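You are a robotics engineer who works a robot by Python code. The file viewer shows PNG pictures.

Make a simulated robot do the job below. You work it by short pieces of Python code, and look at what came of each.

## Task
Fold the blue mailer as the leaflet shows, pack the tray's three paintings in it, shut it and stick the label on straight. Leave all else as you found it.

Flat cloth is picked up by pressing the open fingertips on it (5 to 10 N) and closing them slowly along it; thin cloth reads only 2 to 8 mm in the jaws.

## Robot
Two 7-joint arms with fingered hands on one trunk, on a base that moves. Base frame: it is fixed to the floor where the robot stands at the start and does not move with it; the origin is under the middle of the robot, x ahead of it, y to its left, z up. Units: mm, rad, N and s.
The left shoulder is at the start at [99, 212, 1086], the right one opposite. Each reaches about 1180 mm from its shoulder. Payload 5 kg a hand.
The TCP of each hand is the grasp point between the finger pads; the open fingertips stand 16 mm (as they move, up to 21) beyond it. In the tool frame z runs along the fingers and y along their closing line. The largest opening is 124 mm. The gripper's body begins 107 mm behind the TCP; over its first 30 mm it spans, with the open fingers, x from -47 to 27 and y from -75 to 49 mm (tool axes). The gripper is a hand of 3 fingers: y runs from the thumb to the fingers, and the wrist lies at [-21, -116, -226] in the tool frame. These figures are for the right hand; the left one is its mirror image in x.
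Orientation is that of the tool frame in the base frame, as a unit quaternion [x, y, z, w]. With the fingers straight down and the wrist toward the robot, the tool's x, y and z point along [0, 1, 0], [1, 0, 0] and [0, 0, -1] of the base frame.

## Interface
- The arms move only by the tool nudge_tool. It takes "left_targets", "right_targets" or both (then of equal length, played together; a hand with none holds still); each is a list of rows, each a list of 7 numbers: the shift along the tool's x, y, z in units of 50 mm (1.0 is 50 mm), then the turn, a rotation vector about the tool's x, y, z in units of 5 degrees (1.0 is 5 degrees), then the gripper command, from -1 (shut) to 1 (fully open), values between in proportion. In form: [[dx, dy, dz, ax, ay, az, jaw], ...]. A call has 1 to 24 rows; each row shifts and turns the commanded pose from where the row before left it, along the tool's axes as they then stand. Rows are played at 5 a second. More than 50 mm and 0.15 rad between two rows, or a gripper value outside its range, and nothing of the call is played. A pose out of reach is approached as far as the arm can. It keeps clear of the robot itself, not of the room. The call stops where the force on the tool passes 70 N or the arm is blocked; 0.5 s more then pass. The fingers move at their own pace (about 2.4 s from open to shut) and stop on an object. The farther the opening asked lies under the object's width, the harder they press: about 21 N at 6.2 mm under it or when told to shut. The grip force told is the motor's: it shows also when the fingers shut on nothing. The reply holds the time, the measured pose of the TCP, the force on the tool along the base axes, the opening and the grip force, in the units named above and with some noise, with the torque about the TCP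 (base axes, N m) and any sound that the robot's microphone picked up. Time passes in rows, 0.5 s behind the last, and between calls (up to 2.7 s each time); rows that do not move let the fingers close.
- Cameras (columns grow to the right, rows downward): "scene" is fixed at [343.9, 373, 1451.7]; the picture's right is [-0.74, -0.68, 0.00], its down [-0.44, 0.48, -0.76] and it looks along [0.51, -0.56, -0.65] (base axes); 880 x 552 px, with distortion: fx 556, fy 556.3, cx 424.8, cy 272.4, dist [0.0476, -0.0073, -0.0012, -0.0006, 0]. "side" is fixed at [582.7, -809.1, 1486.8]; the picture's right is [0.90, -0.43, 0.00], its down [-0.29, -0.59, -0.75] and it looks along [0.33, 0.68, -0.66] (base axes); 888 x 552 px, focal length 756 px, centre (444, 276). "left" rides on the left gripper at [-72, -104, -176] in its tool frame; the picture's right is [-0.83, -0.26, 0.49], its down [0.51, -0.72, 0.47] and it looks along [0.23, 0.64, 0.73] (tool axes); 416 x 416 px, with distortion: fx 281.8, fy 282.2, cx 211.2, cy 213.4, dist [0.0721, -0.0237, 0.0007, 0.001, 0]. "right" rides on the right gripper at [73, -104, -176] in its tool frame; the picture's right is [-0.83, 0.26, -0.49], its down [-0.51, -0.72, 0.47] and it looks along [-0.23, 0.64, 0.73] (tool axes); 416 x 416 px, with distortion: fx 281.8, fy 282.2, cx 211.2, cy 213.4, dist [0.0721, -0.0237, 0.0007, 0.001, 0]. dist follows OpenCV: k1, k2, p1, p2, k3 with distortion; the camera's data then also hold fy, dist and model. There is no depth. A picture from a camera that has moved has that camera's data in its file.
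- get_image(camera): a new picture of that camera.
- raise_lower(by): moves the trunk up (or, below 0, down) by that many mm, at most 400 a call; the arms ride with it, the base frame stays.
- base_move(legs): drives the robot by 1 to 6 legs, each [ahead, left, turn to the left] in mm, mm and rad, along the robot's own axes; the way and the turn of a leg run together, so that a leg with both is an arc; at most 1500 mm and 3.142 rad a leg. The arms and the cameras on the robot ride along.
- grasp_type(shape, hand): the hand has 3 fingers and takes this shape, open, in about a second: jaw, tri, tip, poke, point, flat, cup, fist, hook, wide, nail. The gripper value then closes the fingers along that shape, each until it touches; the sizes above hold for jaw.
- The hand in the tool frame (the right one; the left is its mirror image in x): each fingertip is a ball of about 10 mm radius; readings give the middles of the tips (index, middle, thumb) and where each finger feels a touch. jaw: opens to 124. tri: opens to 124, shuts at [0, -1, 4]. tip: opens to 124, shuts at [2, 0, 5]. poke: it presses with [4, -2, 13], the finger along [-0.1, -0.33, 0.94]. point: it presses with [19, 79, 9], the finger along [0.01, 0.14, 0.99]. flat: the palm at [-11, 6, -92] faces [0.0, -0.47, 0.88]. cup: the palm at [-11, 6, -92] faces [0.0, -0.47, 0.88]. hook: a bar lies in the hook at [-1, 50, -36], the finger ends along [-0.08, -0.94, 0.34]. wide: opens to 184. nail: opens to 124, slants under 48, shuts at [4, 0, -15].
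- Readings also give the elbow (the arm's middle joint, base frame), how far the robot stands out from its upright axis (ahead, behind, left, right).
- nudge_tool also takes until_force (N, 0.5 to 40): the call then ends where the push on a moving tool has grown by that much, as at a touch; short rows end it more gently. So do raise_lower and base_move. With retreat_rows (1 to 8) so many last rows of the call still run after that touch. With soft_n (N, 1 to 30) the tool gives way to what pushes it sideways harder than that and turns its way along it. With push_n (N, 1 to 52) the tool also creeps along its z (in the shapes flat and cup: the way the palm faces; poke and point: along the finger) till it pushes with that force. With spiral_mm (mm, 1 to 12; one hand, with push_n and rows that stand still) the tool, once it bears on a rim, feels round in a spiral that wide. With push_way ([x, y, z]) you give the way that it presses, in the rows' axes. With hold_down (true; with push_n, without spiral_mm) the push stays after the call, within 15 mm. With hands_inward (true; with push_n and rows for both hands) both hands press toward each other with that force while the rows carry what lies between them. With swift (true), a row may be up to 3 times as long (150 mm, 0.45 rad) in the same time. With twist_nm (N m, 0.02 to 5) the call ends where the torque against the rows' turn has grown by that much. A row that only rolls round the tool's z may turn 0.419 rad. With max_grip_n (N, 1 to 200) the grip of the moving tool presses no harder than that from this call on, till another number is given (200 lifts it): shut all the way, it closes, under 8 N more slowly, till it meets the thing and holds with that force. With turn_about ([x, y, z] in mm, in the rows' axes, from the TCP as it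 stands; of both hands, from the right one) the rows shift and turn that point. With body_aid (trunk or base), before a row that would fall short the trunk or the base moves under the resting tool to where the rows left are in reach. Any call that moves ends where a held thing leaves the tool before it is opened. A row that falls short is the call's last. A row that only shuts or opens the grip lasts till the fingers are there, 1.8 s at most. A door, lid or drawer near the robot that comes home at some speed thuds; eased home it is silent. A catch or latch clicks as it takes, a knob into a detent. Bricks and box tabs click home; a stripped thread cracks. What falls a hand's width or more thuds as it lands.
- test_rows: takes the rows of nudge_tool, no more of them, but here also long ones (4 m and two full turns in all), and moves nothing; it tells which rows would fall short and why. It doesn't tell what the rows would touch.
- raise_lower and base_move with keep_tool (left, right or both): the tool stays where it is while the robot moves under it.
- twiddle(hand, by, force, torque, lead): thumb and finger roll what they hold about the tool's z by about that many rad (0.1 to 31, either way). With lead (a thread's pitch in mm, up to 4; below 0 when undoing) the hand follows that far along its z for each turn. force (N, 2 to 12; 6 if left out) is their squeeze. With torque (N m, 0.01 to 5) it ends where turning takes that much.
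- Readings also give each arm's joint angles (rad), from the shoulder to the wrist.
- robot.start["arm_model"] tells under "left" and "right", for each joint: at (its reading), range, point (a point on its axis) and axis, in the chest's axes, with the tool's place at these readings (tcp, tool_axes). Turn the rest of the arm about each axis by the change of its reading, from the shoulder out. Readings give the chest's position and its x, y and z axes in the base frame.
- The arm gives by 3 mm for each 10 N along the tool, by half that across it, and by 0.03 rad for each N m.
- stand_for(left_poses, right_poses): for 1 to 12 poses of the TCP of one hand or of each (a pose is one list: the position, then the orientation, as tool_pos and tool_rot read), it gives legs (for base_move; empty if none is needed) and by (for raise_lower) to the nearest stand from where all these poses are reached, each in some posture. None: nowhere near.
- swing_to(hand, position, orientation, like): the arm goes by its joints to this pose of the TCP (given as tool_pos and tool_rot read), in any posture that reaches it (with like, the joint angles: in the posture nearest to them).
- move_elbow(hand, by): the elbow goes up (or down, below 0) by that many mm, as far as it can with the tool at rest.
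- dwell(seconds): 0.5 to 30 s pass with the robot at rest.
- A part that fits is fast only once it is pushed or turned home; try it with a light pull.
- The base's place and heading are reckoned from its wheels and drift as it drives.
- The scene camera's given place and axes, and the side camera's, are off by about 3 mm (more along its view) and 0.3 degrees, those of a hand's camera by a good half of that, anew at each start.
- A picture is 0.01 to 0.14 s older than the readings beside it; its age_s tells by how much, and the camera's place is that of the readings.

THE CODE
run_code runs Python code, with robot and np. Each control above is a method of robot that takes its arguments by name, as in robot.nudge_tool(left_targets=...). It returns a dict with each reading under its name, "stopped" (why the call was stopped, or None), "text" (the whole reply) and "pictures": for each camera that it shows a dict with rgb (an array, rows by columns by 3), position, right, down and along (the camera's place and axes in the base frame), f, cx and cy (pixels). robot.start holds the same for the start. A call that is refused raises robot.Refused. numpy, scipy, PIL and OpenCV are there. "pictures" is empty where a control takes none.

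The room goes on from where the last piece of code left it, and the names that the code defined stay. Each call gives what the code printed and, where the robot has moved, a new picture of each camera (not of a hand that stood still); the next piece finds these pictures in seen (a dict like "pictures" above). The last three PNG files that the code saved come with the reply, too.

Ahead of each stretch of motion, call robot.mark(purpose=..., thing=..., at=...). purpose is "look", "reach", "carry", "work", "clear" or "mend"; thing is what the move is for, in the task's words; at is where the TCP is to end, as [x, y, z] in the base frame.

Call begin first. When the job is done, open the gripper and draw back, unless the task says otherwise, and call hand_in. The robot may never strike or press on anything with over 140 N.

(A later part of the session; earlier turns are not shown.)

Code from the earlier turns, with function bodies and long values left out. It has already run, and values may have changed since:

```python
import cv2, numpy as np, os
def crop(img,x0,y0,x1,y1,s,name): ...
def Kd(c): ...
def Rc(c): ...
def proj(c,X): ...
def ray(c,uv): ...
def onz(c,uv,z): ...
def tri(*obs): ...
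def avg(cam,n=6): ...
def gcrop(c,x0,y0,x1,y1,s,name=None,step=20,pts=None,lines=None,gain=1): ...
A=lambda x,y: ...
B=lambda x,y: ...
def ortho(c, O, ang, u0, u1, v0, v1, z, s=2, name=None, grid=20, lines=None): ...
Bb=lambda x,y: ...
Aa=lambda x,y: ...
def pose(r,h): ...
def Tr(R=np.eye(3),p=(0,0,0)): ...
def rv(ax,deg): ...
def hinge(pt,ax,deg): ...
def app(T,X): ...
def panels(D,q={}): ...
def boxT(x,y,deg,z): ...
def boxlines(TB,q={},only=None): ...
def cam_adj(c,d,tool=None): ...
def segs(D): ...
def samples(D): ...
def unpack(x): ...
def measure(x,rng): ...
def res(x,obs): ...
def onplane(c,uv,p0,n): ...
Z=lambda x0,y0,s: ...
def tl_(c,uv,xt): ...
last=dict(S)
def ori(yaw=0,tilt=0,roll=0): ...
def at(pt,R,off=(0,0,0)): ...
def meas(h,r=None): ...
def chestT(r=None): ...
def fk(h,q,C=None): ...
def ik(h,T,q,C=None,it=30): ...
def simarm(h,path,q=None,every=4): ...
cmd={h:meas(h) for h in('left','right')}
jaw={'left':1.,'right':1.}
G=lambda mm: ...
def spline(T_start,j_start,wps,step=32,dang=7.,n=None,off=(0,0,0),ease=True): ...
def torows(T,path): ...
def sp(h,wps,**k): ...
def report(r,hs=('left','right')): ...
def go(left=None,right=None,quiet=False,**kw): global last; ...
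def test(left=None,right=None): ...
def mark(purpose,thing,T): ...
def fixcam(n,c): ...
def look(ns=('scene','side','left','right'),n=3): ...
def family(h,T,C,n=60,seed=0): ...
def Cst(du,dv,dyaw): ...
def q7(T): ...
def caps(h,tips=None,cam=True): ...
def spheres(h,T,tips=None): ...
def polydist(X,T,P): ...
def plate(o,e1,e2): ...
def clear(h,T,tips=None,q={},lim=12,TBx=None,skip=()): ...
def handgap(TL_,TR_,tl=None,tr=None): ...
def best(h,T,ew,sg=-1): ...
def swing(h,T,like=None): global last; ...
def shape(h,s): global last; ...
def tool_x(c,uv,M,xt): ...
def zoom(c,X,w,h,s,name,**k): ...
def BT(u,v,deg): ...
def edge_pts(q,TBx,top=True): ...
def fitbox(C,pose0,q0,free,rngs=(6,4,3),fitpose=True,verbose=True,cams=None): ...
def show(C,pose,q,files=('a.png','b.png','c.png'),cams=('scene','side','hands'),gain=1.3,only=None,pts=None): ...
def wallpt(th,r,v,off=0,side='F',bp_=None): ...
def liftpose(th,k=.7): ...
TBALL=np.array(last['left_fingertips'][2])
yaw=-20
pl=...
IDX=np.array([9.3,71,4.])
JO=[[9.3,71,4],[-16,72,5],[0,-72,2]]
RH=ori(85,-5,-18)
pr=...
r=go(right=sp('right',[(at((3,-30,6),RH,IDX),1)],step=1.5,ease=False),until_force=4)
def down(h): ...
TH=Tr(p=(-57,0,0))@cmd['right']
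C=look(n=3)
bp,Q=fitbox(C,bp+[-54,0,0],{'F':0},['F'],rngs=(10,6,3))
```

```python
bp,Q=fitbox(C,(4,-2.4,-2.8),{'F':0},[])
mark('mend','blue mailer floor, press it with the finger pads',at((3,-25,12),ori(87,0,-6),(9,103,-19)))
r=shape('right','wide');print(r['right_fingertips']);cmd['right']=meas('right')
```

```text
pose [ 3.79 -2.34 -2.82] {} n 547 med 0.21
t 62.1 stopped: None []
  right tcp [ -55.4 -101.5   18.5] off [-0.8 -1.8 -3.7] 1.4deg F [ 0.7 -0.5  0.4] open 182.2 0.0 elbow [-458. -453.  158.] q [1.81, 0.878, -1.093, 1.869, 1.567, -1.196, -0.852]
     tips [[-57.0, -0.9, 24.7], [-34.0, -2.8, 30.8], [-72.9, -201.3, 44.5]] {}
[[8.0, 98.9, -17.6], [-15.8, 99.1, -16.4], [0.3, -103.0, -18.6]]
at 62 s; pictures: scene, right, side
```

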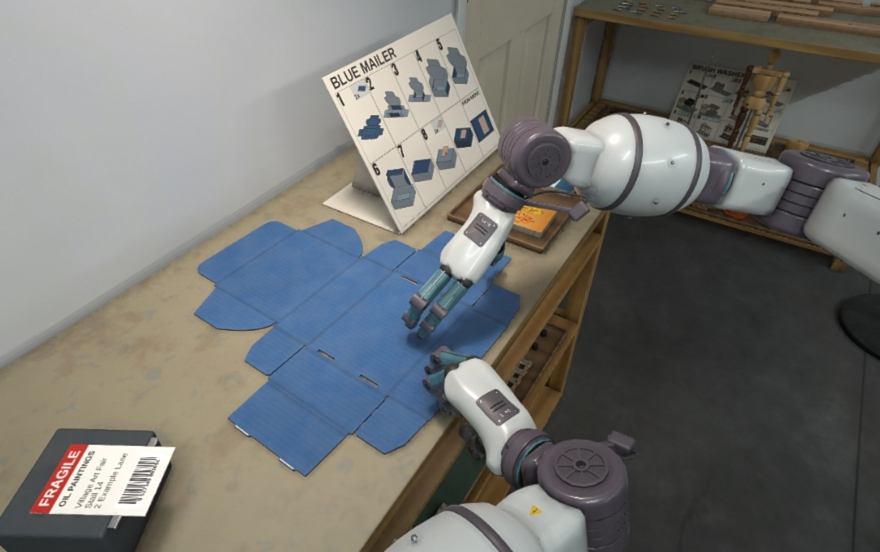

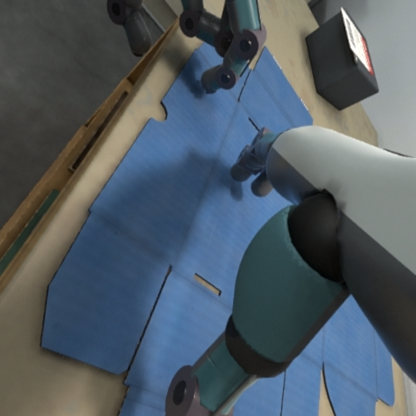

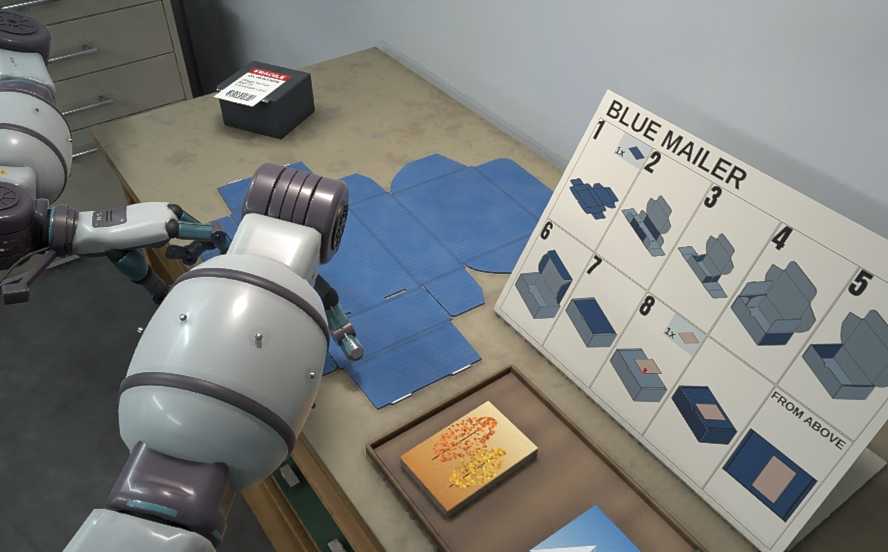

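```python
IW=np.array([8,99,-17.6]);tipsR=last['right_fingertips']
RH=ori(87,0.3,-8)
go(right=sp('right',[(at((-20,0,24),ori(86,-2,-12),IW),1),(at((6,0,17),RH,IW),1)],off=IW,n=6))
r=go(right=sp('right',[(at((6,0,6),RH,IW),1)],step=1.5,ease=False),until_force=4)
TH=Tr(p=(-12,0,0))@cmd['right']
mark('carry','blue mailer, slide its front wall over the table edge',Tr(p=(-56,0,0))@cmd['right'])
go(right=[(cmd['right'],jaw['right'])]*2+sp('right',[(TH,None)],step=5,ease=False),push_n=6,hold_down=True,push_way=down('right'))
C=look(n=2);bp,Q=fitbox(C,bp+[-5,0,0],{'F':0},[],rngs=(12,6,3))
```

```text
t 63.8 stopped: None ["right joints allow a turn about the tool's z of: [3.665, -2.269]"]
  right tcp [ 10.1 -98.1   1.2] off [-1.1  1.2  1. ] 0.2deg F [ 0.5 -0.1  0. ] open 184.0 0.1 elbow [-397. -409.  148.] q [1.833, 0.712, -1.086, 1.518, 1.751, -1.314, -1.038]
     tips [[3.6, 3.2, 19.6], [29.3, 1.5, 22.0], [1.4, -201.1, 20.9]] {"right joints allow a turn about the tool's z of": [3.665, -2.269]}
t 66.2 stopped: stopped in row 8 (right hand): the force on the tool changed by as much as was asked; the commanded pose now lies on the row's line, as far along as the tool got ["right joints allow a turn about the tool's z of: [3.665, -2.269]", "stopped in row 8 (right hand): the force on the tool changed by as much as was asked; the commanded pose now lies on the row's line, as far along as the tool got"]
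  right tcp [ 11.3 -97.1  -6.8] off [0. 0. 0.] 0.0deg F [ 1.  -0.5  0.6] open 183.6 0.1 elbow [-398. -405.  140.] q [1.822, 0.709, -1.086, 1.517, 1.742, -1.309, -1.044]
     tips [[6.0, 4.0, 11.3], [30.5, 3.8, 14.7], [3.1, -201.2, 12.6]] {'right_touch': [[9.2, 101.0, -10.1], None, [0.6, -104.2, -10.0]], "right joints allow a turn about the tool's z of": [3.665, -2.269]}
t 67.7 stopped: None ["right joints allow a turn about the tool's z of: [3.491, -2.269]"]
  right tcp [ -1.3 -97.5  -6.9] off [0. 0. 0.] 0.0deg F [ 2.4 -1.3  6. ] open 183.1 0.1 elbow [-405. -412.  137.] q [1.81, 0.731, -1.08, 1.557, 1.737, -1.302, -1.026]
     tips [[-7.4, 3.9, 10.9], [17.0, 4.7, 14.0], [-9.1, -200.5, 11.7]] {'right_still pressing with': 6, 'right_touch': [[10.6, 100.6, -10.7], [-10.3, 108.2, -7.3], [-0.9, -102.8, -9.6]], "right joints allow a turn about the tool's z of": [3.491, -2.269]}
pose [-0.31 -1.97 -3.48] {} n 570 med 0.21
at 68 s; pictures: scene, right, side
```

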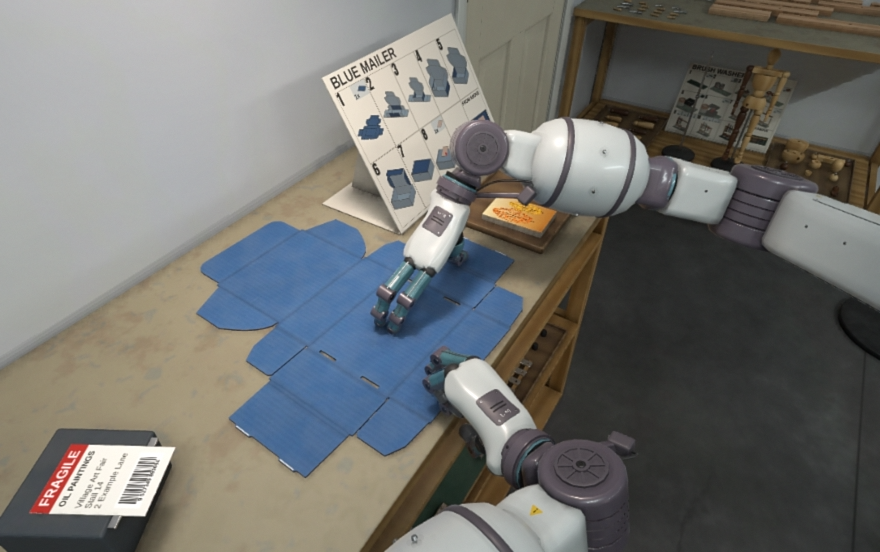

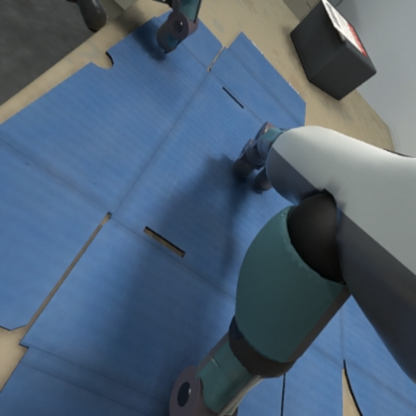

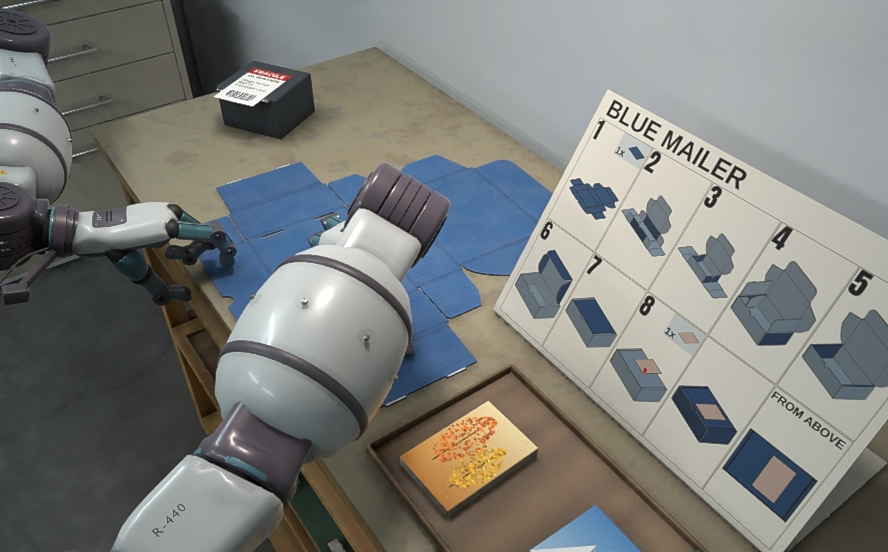

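```python
def rotabout(T,pt,ax,deg): return hinge(pt,ax,deg)@T
M=meas('right');cmd['right']=M.copy();ip=app(M,last['right_fingertips'][0]);tpp=app(M,last['right_fingertips'][2])
M1=rotabout(M,ip,ip-tpp,-13);print([app(M1,t).round(1) for t in last['right_fingertips']])
p0=bp.copy()
go(right=sp('right',[(Tr(p=(-2,0,0))@M1,None)],n=3,off=IW,ease=False)+[(Tr(p=(-s,0,0))@M1,1.) for s in(6,12,18,22)],push_n=6,hold_down=True,push_way=[float(v) for v in M1[:3,:3].T@np.array([0,0,-1.])])
C=look(n=2);bp,Q=fitbox(C,bp+[-12,0,0],{'F':0},[],rngs=(14,8,3));print(bp-p0)
```

```text
[array([-7.4,  3.9, 10.9]), array([15.7,  4.7, 19.4]), array([  -9.1, -200.5,   11.7])]
t 69.6 stopped: None ["right joints allow a turn about the tool's z of: [2.618, -2.443]"]
  right tcp [-18.2 -99.2  -5.6] off [0. 0. 0.] 0.0deg F [ 3.  -0.3  6.4] open 183.7 0.1 elbow [-453. -442.  127.] q [1.724, 0.836, -1.033, 1.759, 1.623, -1.122, -1.052]
     tips [[-27.6, 2.9, 10.7], [-4.0, 1.9, 19.1], [-30.1, -202.2, 11.3]] {'right_still pressing with': 6, 'right_touch': [[12.7, 107.3, -11.6], None, [2.9, -102.2, -11.9]], "right joints allow a turn about the tool's z of": [2.618, -2.443]}
pose [-9.13 -2.42 -5.38] {} n 587 med 0.2
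[-8.82597294 -0.45089126 -1.90012287]
at 70 s; pictures: scene, right, side
```

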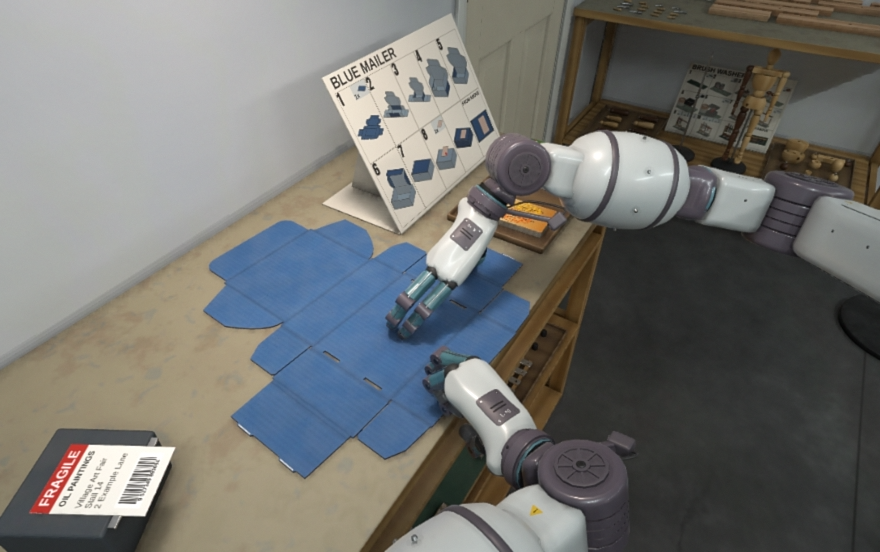

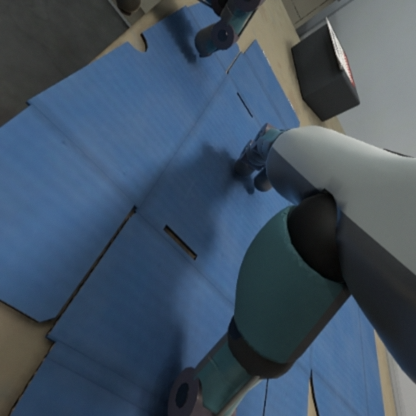

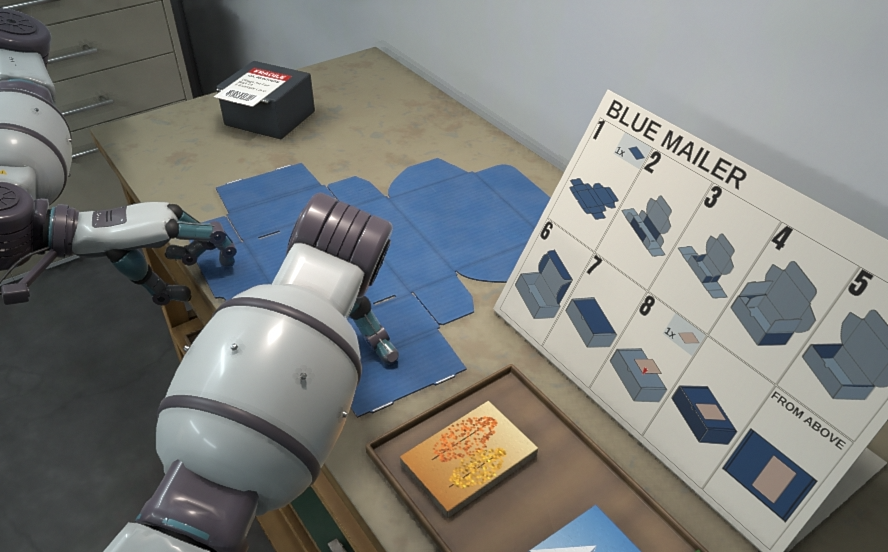

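```python
cmd['right']=meas('right')
RH=ori(85,-17,-5)
mark('mend','blue mailer floor, press it with flat finger pads',at((-8,0,12),RH,(0,131,-24)))
go(right=sp('right',[(at((-14,-22,40),RH,IW),1)],off=IW,n=5));cmd['right']=meas('right')
r=shape('right','flat');print(r['right_fingertips'])
```

```text
t 71.1 stopped: None ["right joints allow a turn about the tool's z of: [3.491, -2.269]"]
  right tcp [ -16.6 -121.8   50.8] off [-0.8  0.2 -2. ] 0.4deg F [ 0.8 -0.3  0.2] open 183.6 0.0 elbow [-382. -404.  190.] q [1.962, 0.698, -1.143, 1.6, 1.585, -1.534, -0.803]
     tips [[-14.2, -19.0, 39.5], [10.6, -21.5, 40.6], [-29.2, -214.6, 98.1]] {"right joints allow a turn about the tool's z of": [3.491, -2.269]}
t 72.0 stopped: None []
  right tcp [ -16.6 -121.3   50.5] off [-0.   0.5 -0.3] 0.3deg F [ 0.2 -0.2  0. ] open 119.2 0.1 elbow [-382. -404.  190.] q [1.96, 0.698, -1.143, 1.602, 1.583, -1.532, -0.801]
     tips [[-19.1, 1.5, 44.5], [12.5, 5.9, 36.3], [-77.2, -40.1, 81.0]] {}
[[14.7, 118.3, -30.3], [-15.4, 128.5, -21.8], [65.0, 61.5, -56.5]]
at 72 s; pictures: scene, right, side
```

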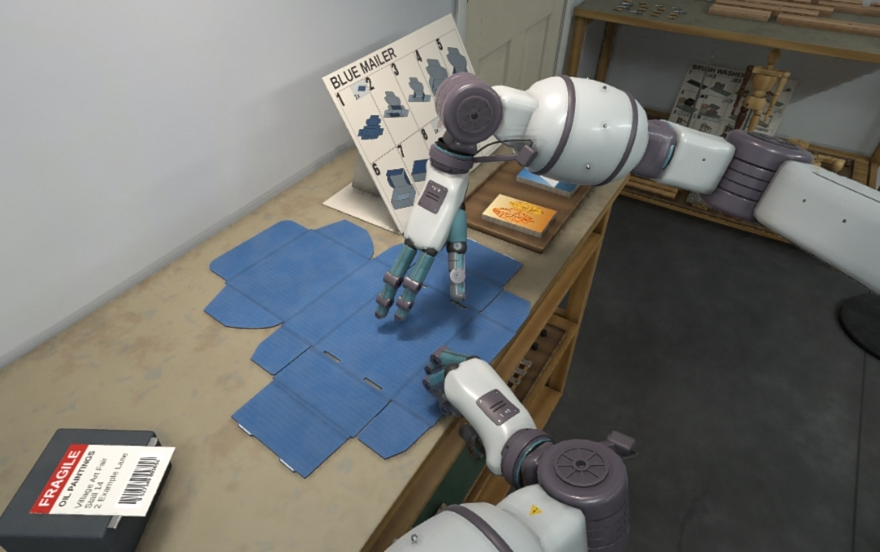

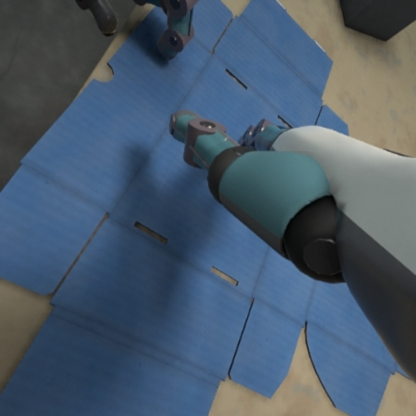

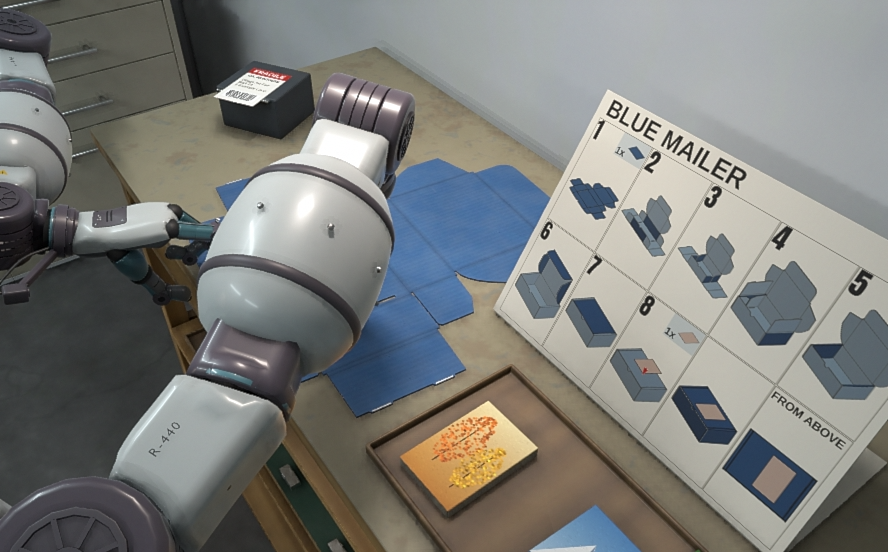

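```python
_caps=caps
def caps(h,tips=None,cam=True):
    C_=_caps(h,tips,cam)
    m=np.array([-1,1,1]) if h=='left' else np.ones(3)
    if tips is not None:
        t=np.array(tips,float)*m
        def straight(b,tp,rs): 
            b=np.array(b,float);return [((b+(tp-b)*s0)*m,(b+(tp-b)*s1)*m,r) for s0,s1,r in zip((0,.45,.78),(.45,.78,1),rs)]
        if t[2][0]>30: C_[6:9]=straight([22,-28,-118],t[2],(21,14,12))
        if t[0][1]>90: C_[0:3]=straight([12,39,-93],t[0],(12,12,10.5))
        if t[1][1]>120: C_[3:6]=straight([-16,45,-99],t[1],(12,12,10.5))
        if t[1][2]<-45:   # curled middle finger
            C_[3:6]=[(np.array(a)*m,np.array(b)*m,12) for a,b in(([-16,45,-99.],[-14,39,-41.]),([-14,39,-41.],[-13,4,-41.]),([-13,4,-41.],t[1]))]
    return C_
tipsR=last['right_fingertips'];MF=np.array(tipsR[1])
RH=ori(80,-12,22);c0=app(BT(*bp),[-2,-12,0]);c0[2]=11
TH=at(c0,RH,MF);print([app(TH,t).round() for t in tipsR])
print(clear('right',TH,tipsR,TBx=BT(*bp),lim=60),clear('right',Tr(p=(-7,0,0))@TH,tipsR,{'F':120},TBx=BT(*bp),lim=30))
pr=sp('right',[(at(c0+[0,0,6],RH,MF),1)],off=MF);simarm('right',pr,every=50)
go(right=pr)
r=go(right=sp('right',[(at(c0+[0,0,-5],RH,MF),1)],step=1.5,ease=False),until_force=3)
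M=cmd['right'].copy();ip=app(M,MF);p0=bp.copy()
mark('carry','blue mailer, slide its front wall over the table edge',Tr(p=(-50,0,0))@M)
go(right=[(M,1)]*2+[(Tr(p=(-s,0,0))@rotabout(M,ip,(0,0,1),s*.16),1.) for s in(3,9,16,23,28,30)],push_n=5,hold_down=True,push_way=down('right'))
C=look(n=2);bp,Q=fitbox(C,bp+[-20,0,0],{'F':0},[],rngs=(16,10,5,3));print(bp-p0)
```

```text
[array([-37., -18.,  32.]), array([-12., -14.,  11.]), array([-78., -62.,  86.])]
{'floor': ('m3', -1.5), 'F': ('i3', 47.4), 'table': ('m3', 0.5)} {'floor': ('m3', -1.5), 'F': ('i2', 4.9), 'table': ('m3', 0.5)}
right 0 [ 1.96  0.69 -1.14  1.57  1.62 -1.56 -0.8 ] err 0.000 elbow [-377. -400.  188.] wrist [ -13. -173.  298.]
right 5 [ 1.93  0.63 -1.15  1.31  1.87 -1.77 -0.76] err 0.000 elbow [-358. -377.  173.] wrist [  51. -225.  247.]
t 73.6 stopped: None ["right joints allow a turn about the tool's z of: [3.665, -1.047]"]
  right tcp [ -46.9 -139.9   28.2] off [0.1 0.4 0.4] 0.5deg F [-0.2 -0.4  0. ] open 119.2 0.1 elbow [-360. -381.  172.] q [1.927, 0.623, -1.141, 1.306, 1.871, -1.768, -0.764]
     tips [[-38.6, -16.7, 39.6], [-12.1, -10.8, 19.9], [-64.2, -56.9, 87.2]] {"right joints allow a turn about the tool's z of": [3.665, -1.047]}
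t 76.1 stopped: stopped in row 8 (right hand): the force on the tool changed by as much as was asked; the commanded pose now lies on the row's line, as far along as the tool got ["right joints allow a turn about the tool's z of: [3.665, -1.222]", "stopped in row 8 (right hand): the force on the tool changed by as much as was asked; the commanded pose now lies on the row's line, as far along as the tool got"]
  right tcp [ -47.6 -138.3   18.9] off [0. 0. 0.] 0.0deg F [-0.3  0.9  2. ] open 119.2 0.1 elbow [-360. -376.  167.] q [1.915, 0.62, -1.14, 1.3, 1.868, -1.761, -0.771]
     tips [[-39.4, -15.1, 30.8], [-13.0, -9.1, 11.1], [-64.9, -55.5, 78.3]] {'right_touch': [None, [-16.9, 133.1, -16.9], None], "right joints allow a turn about the tool's z of": [3.665, -1.222]}
t 78.1 stopped: None ["right joints allow a turn about the tool's z of: [4.014, -1.222]"]
  right tcp [ -66.6 -140.4   17. ] off [0. 0. 0.] 0.0deg F [2.1 0.2 4.6] open 119.2 0.1 elbow [-370. -385.  164.] q [1.897, 0.642, -1.131, 1.351, 1.878, -1.784, -0.81]
     tips [[-67.2, -17.1, 30.1], [-41.3, -9.1, 10.6], [-89.9, -59.8, 77.2]] {'right_still pressing with': 5, 'right_touch': [None, [-17.9, 132.6, -17.3], None], "right joints allow a turn about the tool's z of": [4.014, -1.222]}
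pose [-15.63  -2.31  -5.59] {} n 568 med 0.24
[-6.50152597  0.10969952 -0.21411402]
at 78 s; pictures: scene, right, side
```

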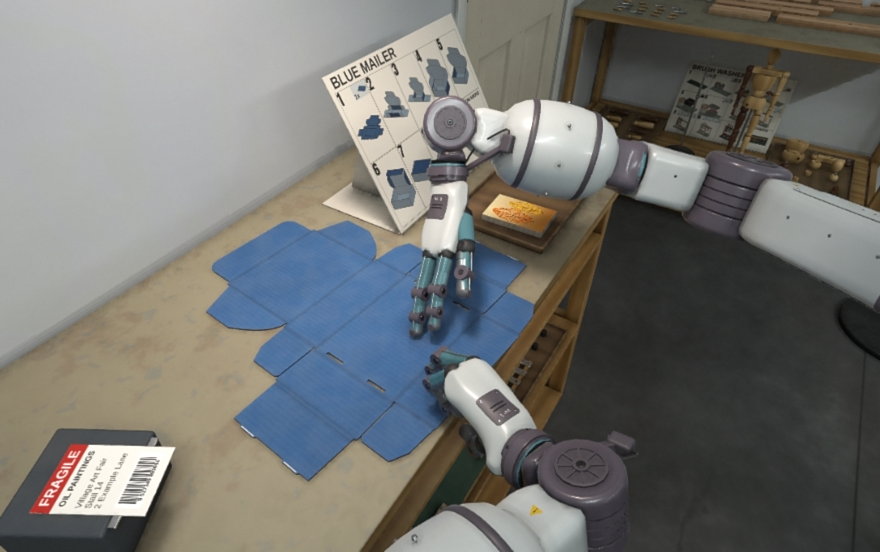

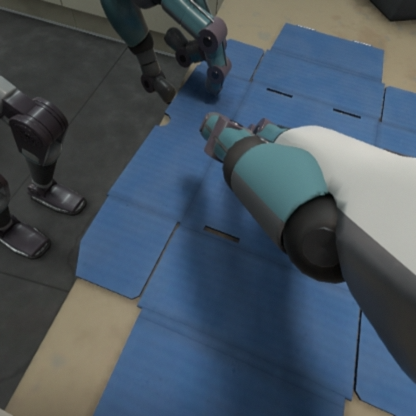

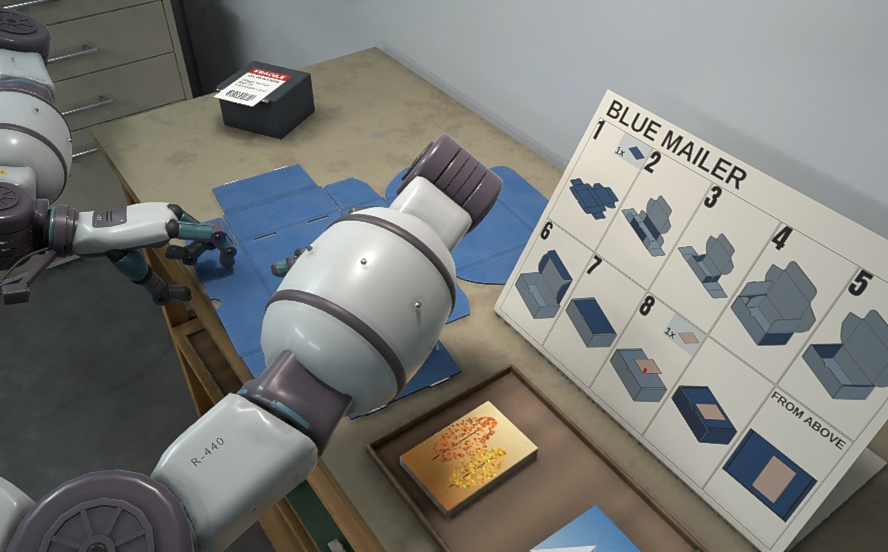

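```python
NI=np.array([-0.7,41.8,5.4]);tipsL=last['left_fingertips'];print(tipsL)
cmd['left']=meas('left');cmd['right']=meas('right')
Rs=ori(bp[2],-9);s0=app(BT(*bp),[-71,128,0]);s0[2]=2
pl=sp('left',[(at(app(cmd['left'],NI)+[2,10,8],ori(-14,8),NI),None),(at(s0+[0,0,6],Rs,NI),None)],off=NI)
for T,j in pl[::2]+pl[-1:]: print(app(T,TBALL).round(),clear('left',T,tipsL,TBx=BT(*bp),lim=8),handgap(T,cmd['right'],tipsL,tipsR))
mark('mend','blue mailer, hook the slit behind its front ear',pl[-1][0])
go(left=pl,right=sp('right',[(Tr(p=(0,0,9))@cmd['right'],None)],n=3));cmd['right']=meas('right')
r=go(left=sp('left',[(at(s0+[0,0,-5],Rs,NI),None)],step=1.3,ease=False),until_force=1.5)
```

```text
[[-0.7, 39.3, -6.1], [12.2, -3.6, -56.2], [-2.2, -39.4, -7.9]]
[-182.   82.  -15.] {} ('i2', 'i3', 68)
[-187.   83.    7.] {} ('i2', 'i3', 68)
[-188.   87.   24.] {} ('i2', 'i3', 70)
[-171.  113.   33.] {} ('i2', 'i3', 95)
[-153.  139.   34.] {'oL': ('i3', 7.2)} ('i2', 'm3', 122)
[-153.  139.   34.] {'oL': ('i3', 7.2)} ('i2', 'm3', 122)
t 80.7 stopped: None ["left joints allow a turn about the tool's z of: [4.189, -2.094]", "right joints allow a turn about the tool's z of: [3.84, -1.222]"]
  left tcp [-115.1  137.    20.5] off [-1.1  0.3  0.6] 0.3deg F [-0.6 -0.4  0.3] open 57.6 0.0 elbow [-228.  604.  202.] q [2.0, 0.787, -1.361, 2.206, 1.005, -1.646, 1.422]
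     tips [[-75.6, 132.4, 20.5], [-108.9, 148.8, 76.6], [-152.8, 138.5, 34.3]] {"left joints allow a turn about the tool's z of": [4.189, -2.094]}
  right tcp [ -66.  -141.5   23.7] off [ 0.5 -1.1 -2.3] 1.3deg F [ 0.4 -0.3 -0.1] open 119.2 0.1 elbow [-366. -382.  168.] q [1.909, 0.637, -1.134, 1.353, 1.874, -1.805, -0.801]
     tips [[-68.1, -18.0, 34.6], [-42.4, -10.0, 14.8], [-90.0, -60.1, 82.6]] {"right joints allow a turn about the tool's z of": [3.84, -1.222]}
t 82.6 stopped: stopped in row 7 (left hand): the force on the tool changed by as much as was asked; the commanded pose now lies on the row's line, as far along as the tool got ["left joints allow a turn about the tool's z of: [4.189, -2.094]", "stopped in row 7 (left hand): the force on the tool changed by as much as was asked; the commanded pose now lies on the row's line, as far along as the tool got"]
  left tcp [-117.7  138.    13.7] off [0. 0. 0.] 0.0deg F [-0.8 -1.2  1. ] open 57.6 0.1 elbow [-227.  602.  201.] q [1.991, 0.785, -1.365, 2.208, 0.993, -1.642, 1.426]
     tips [[-78.2, 133.5, 13.8], [-111.6, 149.8, 69.8], [-155.5, 139.5, 27.5]] {"left joints allow a turn about the tool's z of": [4.189, -2.094]}
at 83 s; pictures: scene, right, left, side
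```

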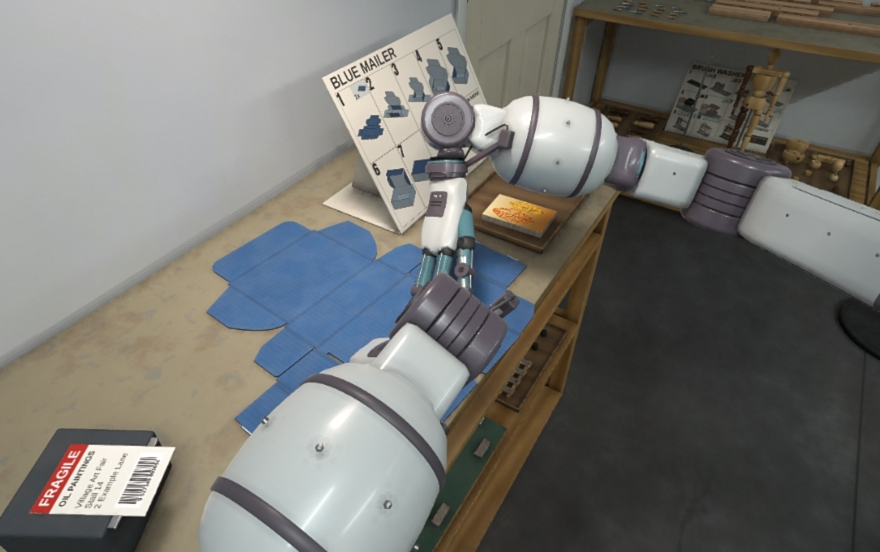

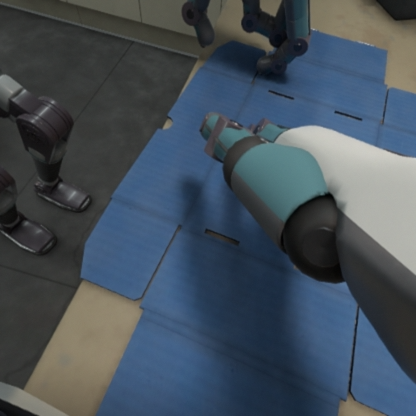

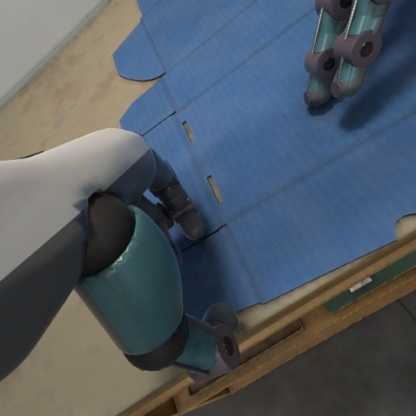

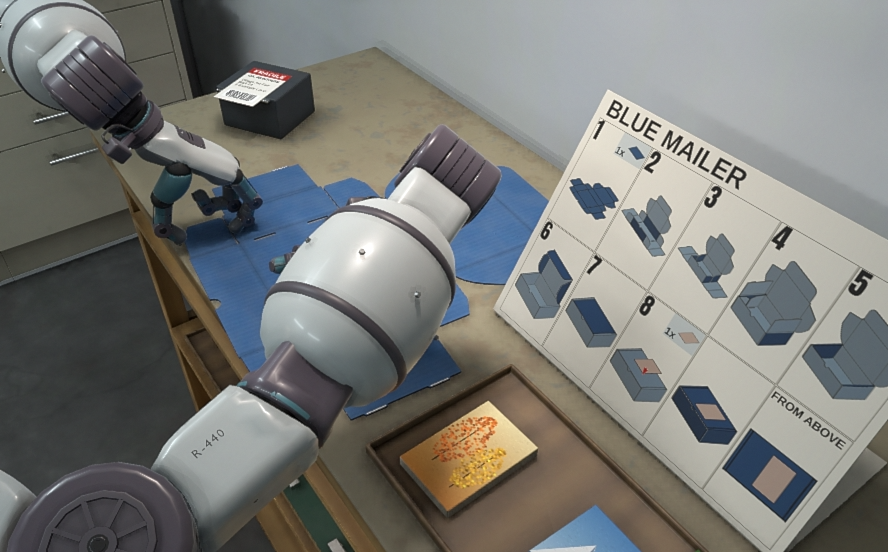

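```python
M=cmd['left'].copy();p0=bp.copy()
mark('carry','blue mailer, pull its front wall over the table edge',Tr(p=(-50,0,0))@M)
go(left=[(M,jaw['left'])]*2+[(Tr(p=(-s,0,0))@M,jaw['left']) for s in(1.5,3,4.5,6,8,10,13,16,18)],push_n=2.5,push_way=down('left'))
C=look(n=2);bp,Q=fitbox(C,bp+[-4,0,.5],{'F':0},[],rngs=(12,6,3));print(bp-p0)
```

```text
t 85.2 stopped: None ["left joints allow a turn about the tool's z of: [4.363, -1.571]"]
  left tcp [-133.8  138.5   13.7] off [0. 0. 0.] 0.0deg F [ 2.  -0.8  2.3] open 58.2 0.1 elbow [-228.  609.  194.] q [1.983, 0.789, -1.361, 2.251, 0.984, -1.663, 1.457]
     tips [[-94.3, 134.0, 13.9], [-127.8, 150.3, 69.8], [-171.6, 139.9, 27.4]] {'left_touch': [[-3.8, 37.9, 5.4], None, None], "left joints allow a turn about the tool's z of": [4.363, -1.571]}
pose [-23.95   0.71  -3.12] {} n 464 med 0.17
[-8.32187788  3.01535726  2.47336097]
at 85 s; pictures: scene, left, side
```

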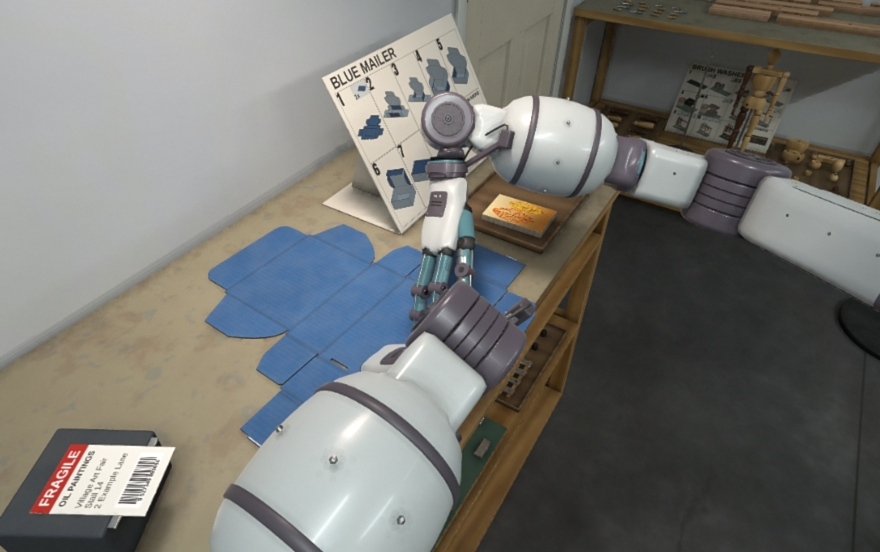

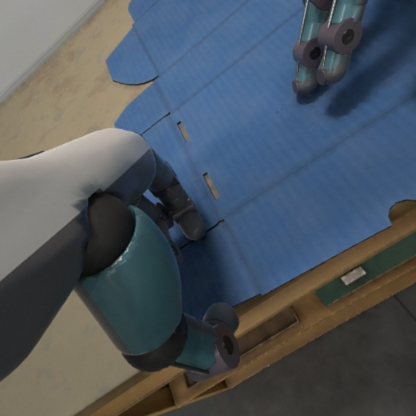

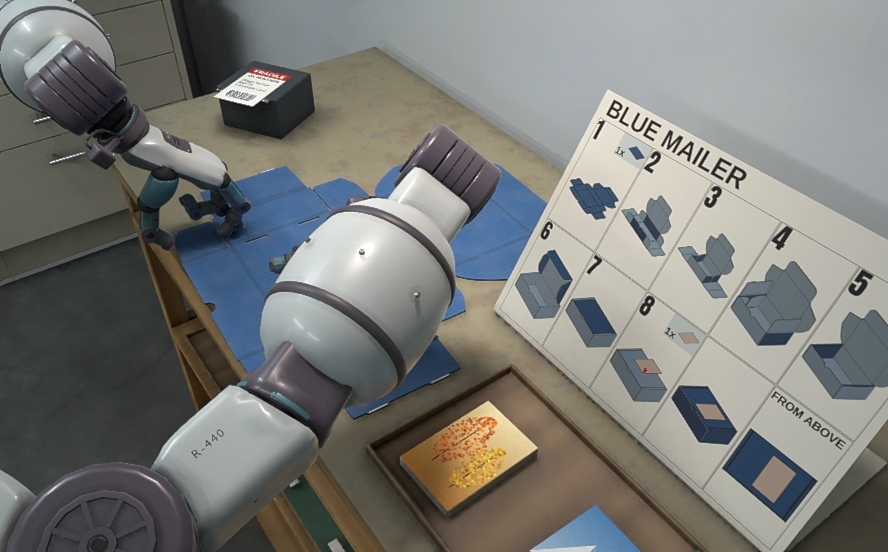

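```python
M=cmd['left'].copy();p0=bp.copy()
go(left=[(Tr(p=(-s,.27*s,0))@M,jaw['left']) for s in(2,6,11,17,23,28,31.5,33)],push_n=2.5,push_way=down('left'))
C=look(n=2);bp,Q=fitbox(C,bp+[-25,12,3.3],{'F':0},[],rngs=(12,6,3));print(bp-p0)
print(app(np.linalg.inv(BT(*bp)),app(meas('right'),MF)).round(1),wallpt(0,70.7,80))
```

```text
t 87.3 stopped: None ["left joints allow a turn about the tool's z of: [4.363, -1.92]"]
  left tcp [-166.2  147.    12.4] off [0. 0. 0.] 0.0deg F [ 0.3 -0.1  1.4] open 57.9 0.0 elbow [-234.  615.  194.] q [1.965, 0.81, -1.354, 2.335, 0.986, -1.698, 1.508]
     tips [[-127.7, 142.4, 13.6], [-160.2, 158.8, 68.5], [-204.0, 148.5, 26.1]] {'left_touch': [[-4.9, 37.9, 3.9], None, None], "left joints allow a turn about the tool's z of": [4.363, -1.92]}
pose [-50.37  12.47   0.57] {} n 494 med 0.22
[-26.41954955  11.76136198   3.68968372]
[  7.5 -25.3  12.3] [-198.56670449   90.9963905     1.        ]
at 87 s; pictures: scene, left, side
```

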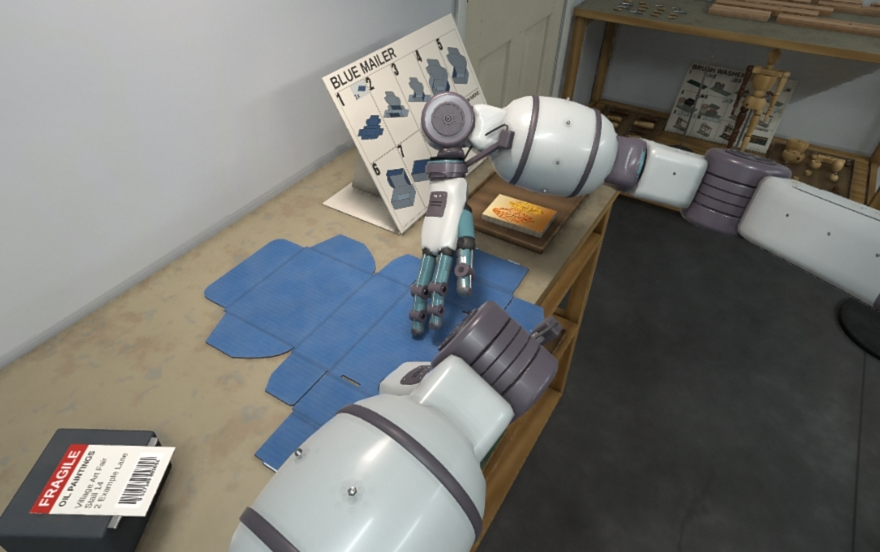

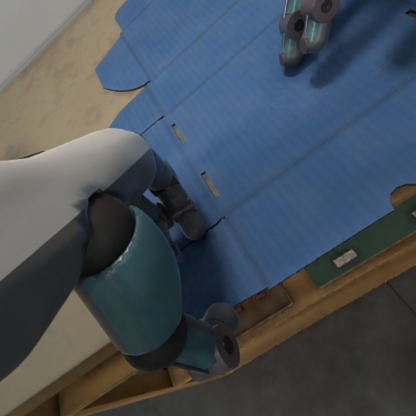

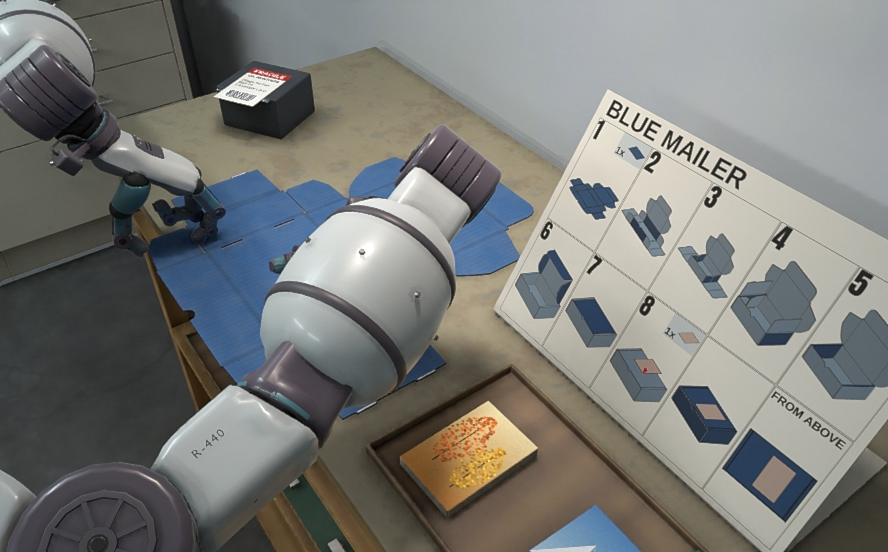

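```python
cmd['left']=meas('left');cmd['right']=meas('right')
yaw=-27
pl=sp('left',[(at((-211,135,26),ori(-12,4),TBALL),None),(at((-217,108,2),ori(-24,24),TBALL),None),(at((-212,97,-19),ori(yaw,34),TBALL),None),(at((-188,92,-19),ori(yaw,34),TBALL),None)],off=TBALL)
for T,j in pl: print(app(T,TBALL).round(),clear('left',T,tipsL,TBx=BT(*bp),lim=10),handgap(T,cmd['right'],tipsL,tipsR))
simarm('left',pl,every=3);print(robot.test_rows(left_targets=torows(cmd['left'],pl))['text'][:300])
```

```text
[-207.  147.   26.] {'eFL': ('i3', 4.1), 'oL': ('i3', 3.8), 'table': ('i3', 5.8)} ('i1', 'i3', 131)
[-209.  140.   26.] {} ('i1', 'i3', 124)
[-211.  134.   26.] {} ('i2', 'i3', 119)
[-214.  126.   22.] {} ('i2', 'i3', 113)
[-216.  119.   16.] {'F': ('t3', 9.1)} ('i2', 'i3', 107)
[-217.  112.    7.] {'F': ('t3', 5.7), 'eFL': ('t3', 9.0)} ('i2', 'i3', 102)
[-217.  105.   -4.] {'F': ('t3', 5.0)} ('i2', 'i3', 99)
[-213.   98.  -18.] {} ('i2', 'i3', 96)
[-201.   94.  -19.] {'F': ('t3', 6.2)} ('i2', 'i3', 85)
[-188.   92.  -19.] {'F': ('t2', 3.3), 'eFL': ('t2', 8.8)} ('i2', 'i3', 76)
left 0 [ 1.97  0.81 -1.36  2.36  0.93 -1.69  1.5 ] err 0.000 elbow [-237.  615.  192.] wrist [-256.  176.  250.]
left 3 [ 1.95  0.81 -1.44  2.49  0.59 -1.62  1.49] err 0.000 elbow [-239.  615.  183.] wrist [-316.  181.  223.]
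left 5 [ 1.89  0.83 -1.52  2.51  0.29 -1.53  1.47] err 0.052 elbow [-248.  621.  162.] wrist [-335.  187.  180.]
left 6 [ 1.84  0.84 -1.56  2.51  0.12 -1.48  1.47] err 0.076 elbow [-256.  626.  146.] wrist [-342.  192.  152.]
left 7 [ 1.78  0.85 -1.61  2.51 -0.08 -1.42  1.48] err 0.060 elbow [-267.  632.  126.] wrist [-354.  197.  119.]
left 9 [ 1.79  0.85 -1.6   2.49 -0.09 -1.36  1.49] err 0.000 elbow [-266.  632.  130.] wrist [-342.  196.  120.]
left hand would fall short: row 6, 7, 8 (row 6: joint 4 at its end (1 is at the shoulder); short by 10.0 mm and 0.105 rad; another posture of the arm reaches the last pose; with body_aid the robot looks for a place from which the rows are in reach)
left fingertips at the last pose, as now bent (base
at 87 s; pictures: scene, side
```

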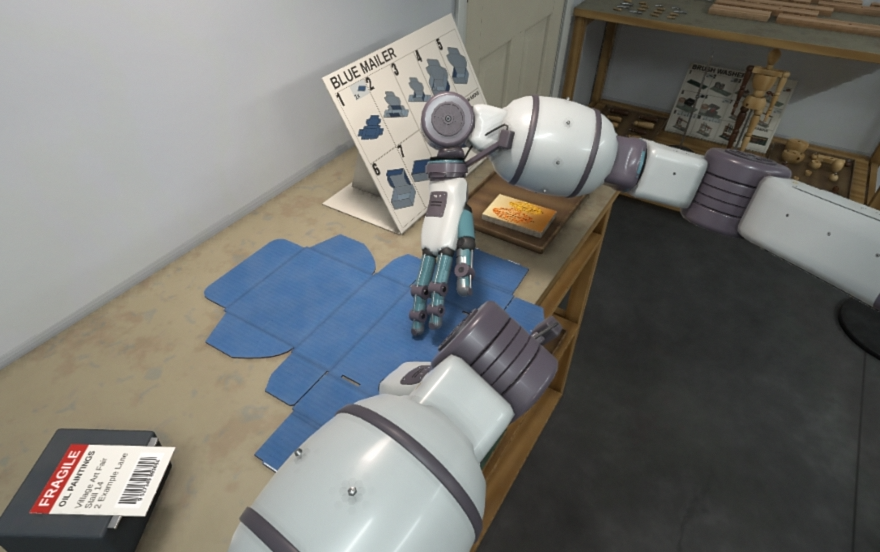

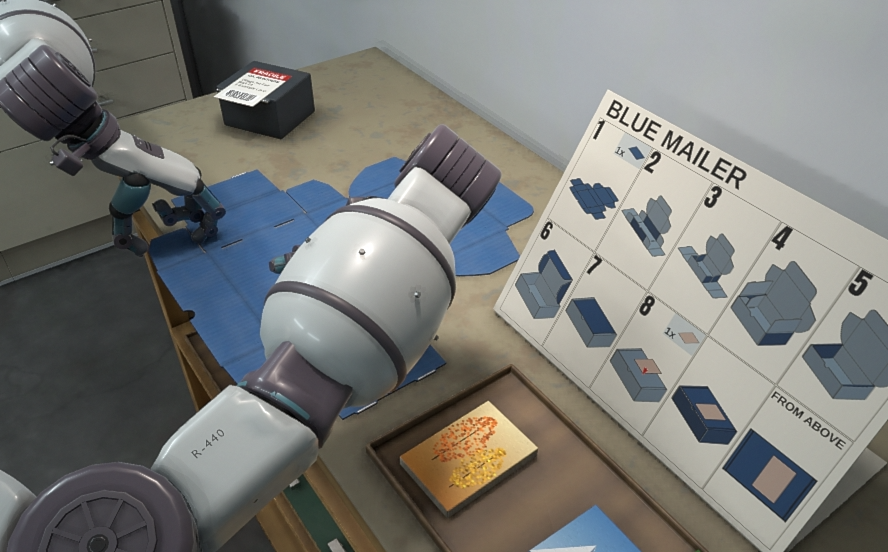

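```python
def ok(left=None,right=None):
    P={h:list(p) for h,p in(('left',left),('right',right)) if p};N=max(len(p) for p in P.values())
    for p in P.values(): p+=[p[-1]]*(N-len(p))
    idx=np.unique(np.linspace(0,N-1,min(N,24)).round().astype(int))
    t=robot.test_rows(**{h+'_targets':torows(cmd[h],[p[i] for i in idx]) for h,p in P.items()})['text']
    good='every row is in reach' in t
    if not good: print(t.split('\n')[0][:400])
    return good
yaw=-47
pl=sp('left',[(at((-211,135,26),ori(-18,2),TBALL),None),(at((-215,108,3),ori(-40,20),TBALL),None),(at((-210,93,-17),ori(yaw,31),TBALL),None),(at((-191,86,-17),ori(yaw,31),TBALL),None)],off=TBALL)
for T,j in pl: print(app(T,TBALL).round(),clear('left',T,tipsL,TBx=BT(*bp),lim=10),handgap(T,cmd['right'],tipsL,tipsR))
simarm('left',pl,every=3);print(ok(pl))
def fpose(th,off=10.5):
    r_=np.interp(th,[0,40],[63,54]);return at(wallpt(th,r_,75,off),ori(np.interp(th,[0,60],[yaw,-30]),np.interp(th,[0,60,110],[31,24,22])),TBALL)
for th in(0,20,50,80,100,120): print(th,app(fpose(th),TBALL).round(),clear('left',fpose(th),tipsL,{'F':th},TBx=BT(*bp),lim=8),handgap(fpose(th),cmd['right'],tipsL,tipsR))
```

```text
[-207.  147.   26.] {'floor': ('i3', 10.0), 'eFL': ('i3', 3.2), 'oL': ('i3', 2.9), 'table': ('i3', 4.9)} ('i1', 'i3', 129)
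[-209.  141.   26.] {'floor': ('i3', 9.3), 'F': ('i3', 9.8), 'eFL': ('i3', 8.8), 'oL': ('i3', 9.0)} ('i1', 'i3', 119)
[-211.  135.   26.] {} ('i1', 'i3', 110)
[-212.  129.   24.] {} ('i2', 'i3', 104)
[-214.  123.   20.] {} ('i2', 'i3', 98)
[-214.  117.   13.] {'F': ('t3', 6.9), 'eFL': ('t3', 9.1)} ('i2', 'i3', 93)
[-215.  111.    6.] {'F': ('t3', 4.0), 'eFL': ('t3', 7.8)} ('i2', 'i3', 90)
[-215.  104.   -3.] {'F': ('t3', 3.4)} ('i2', 'i3', 89)
[-212.   97.  -15.] {'F': ('t3', 7.6)} ('i2', 'i3', 87)
[-203.   90.  -17.] {'F': ('t3', 4.9)} ('i2', 'i3', 79)
[-191.   86.  -17.] {'F': ('t2', -1.2), 'eFL': ('t2', 4.0)} ('i2', 'i3', 67)
left 0 [ 1.97  0.81 -1.36  2.35  0.95 -1.67  1.48] err 0.000 elbow [-238.  616.  192.] wrist [-253.  177.  251.]
left 3 [ 1.95  0.84 -1.4   2.45  0.72 -1.5   1.34] err 0.000 elbow [-247.  628.  187.] wrist [-293.  190.  233.]
left 6 [ 1.86  0.91 -1.45  2.5   0.45 -1.21  1.21] err 0.000 elbow [-274.  656.  165.] wrist [-311.  215.  189.]
left 9 [ 1.73  0.96 -1.47  2.47  0.13 -0.91  1.21] err 0.000 elbow [-304.  677.  133.] wrist [-307.  234.  131.]
left 10 [ 1.74  0.95 -1.47  2.44  0.14 -0.89  1.21] err 0.000 elbow [-299.  673.  135.] wrist [-295.  230.  131.]
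True
0 [-191.   86.  -10.] {'F': ('t3', -6.4), 'eFL': ('t2', 3.2)} ('i2', 'i3', 68)
20 [-186.   86.   11.] {'F': ('t3', -3.4), 'eFL': ('t2', 5.5)} ('i2', 'i3', 66)
50 [-171.   86.   36.] {'F': ('t3', -3.1)} ('i3', 'i3', 64)
80 [-148.   87.   52.] {'F': ('t3', -2.9)} ('i3', 'i3', 64)
100 [-129.   87.   56.] {'F': ('t3', -2.7)} ('i3', 'i3', 64)
120 [-110.   87.   53.] {'F': ('t3', -2.4)} ('i3', 'i3', 65)
at 87 s; pictures: scene, side
```

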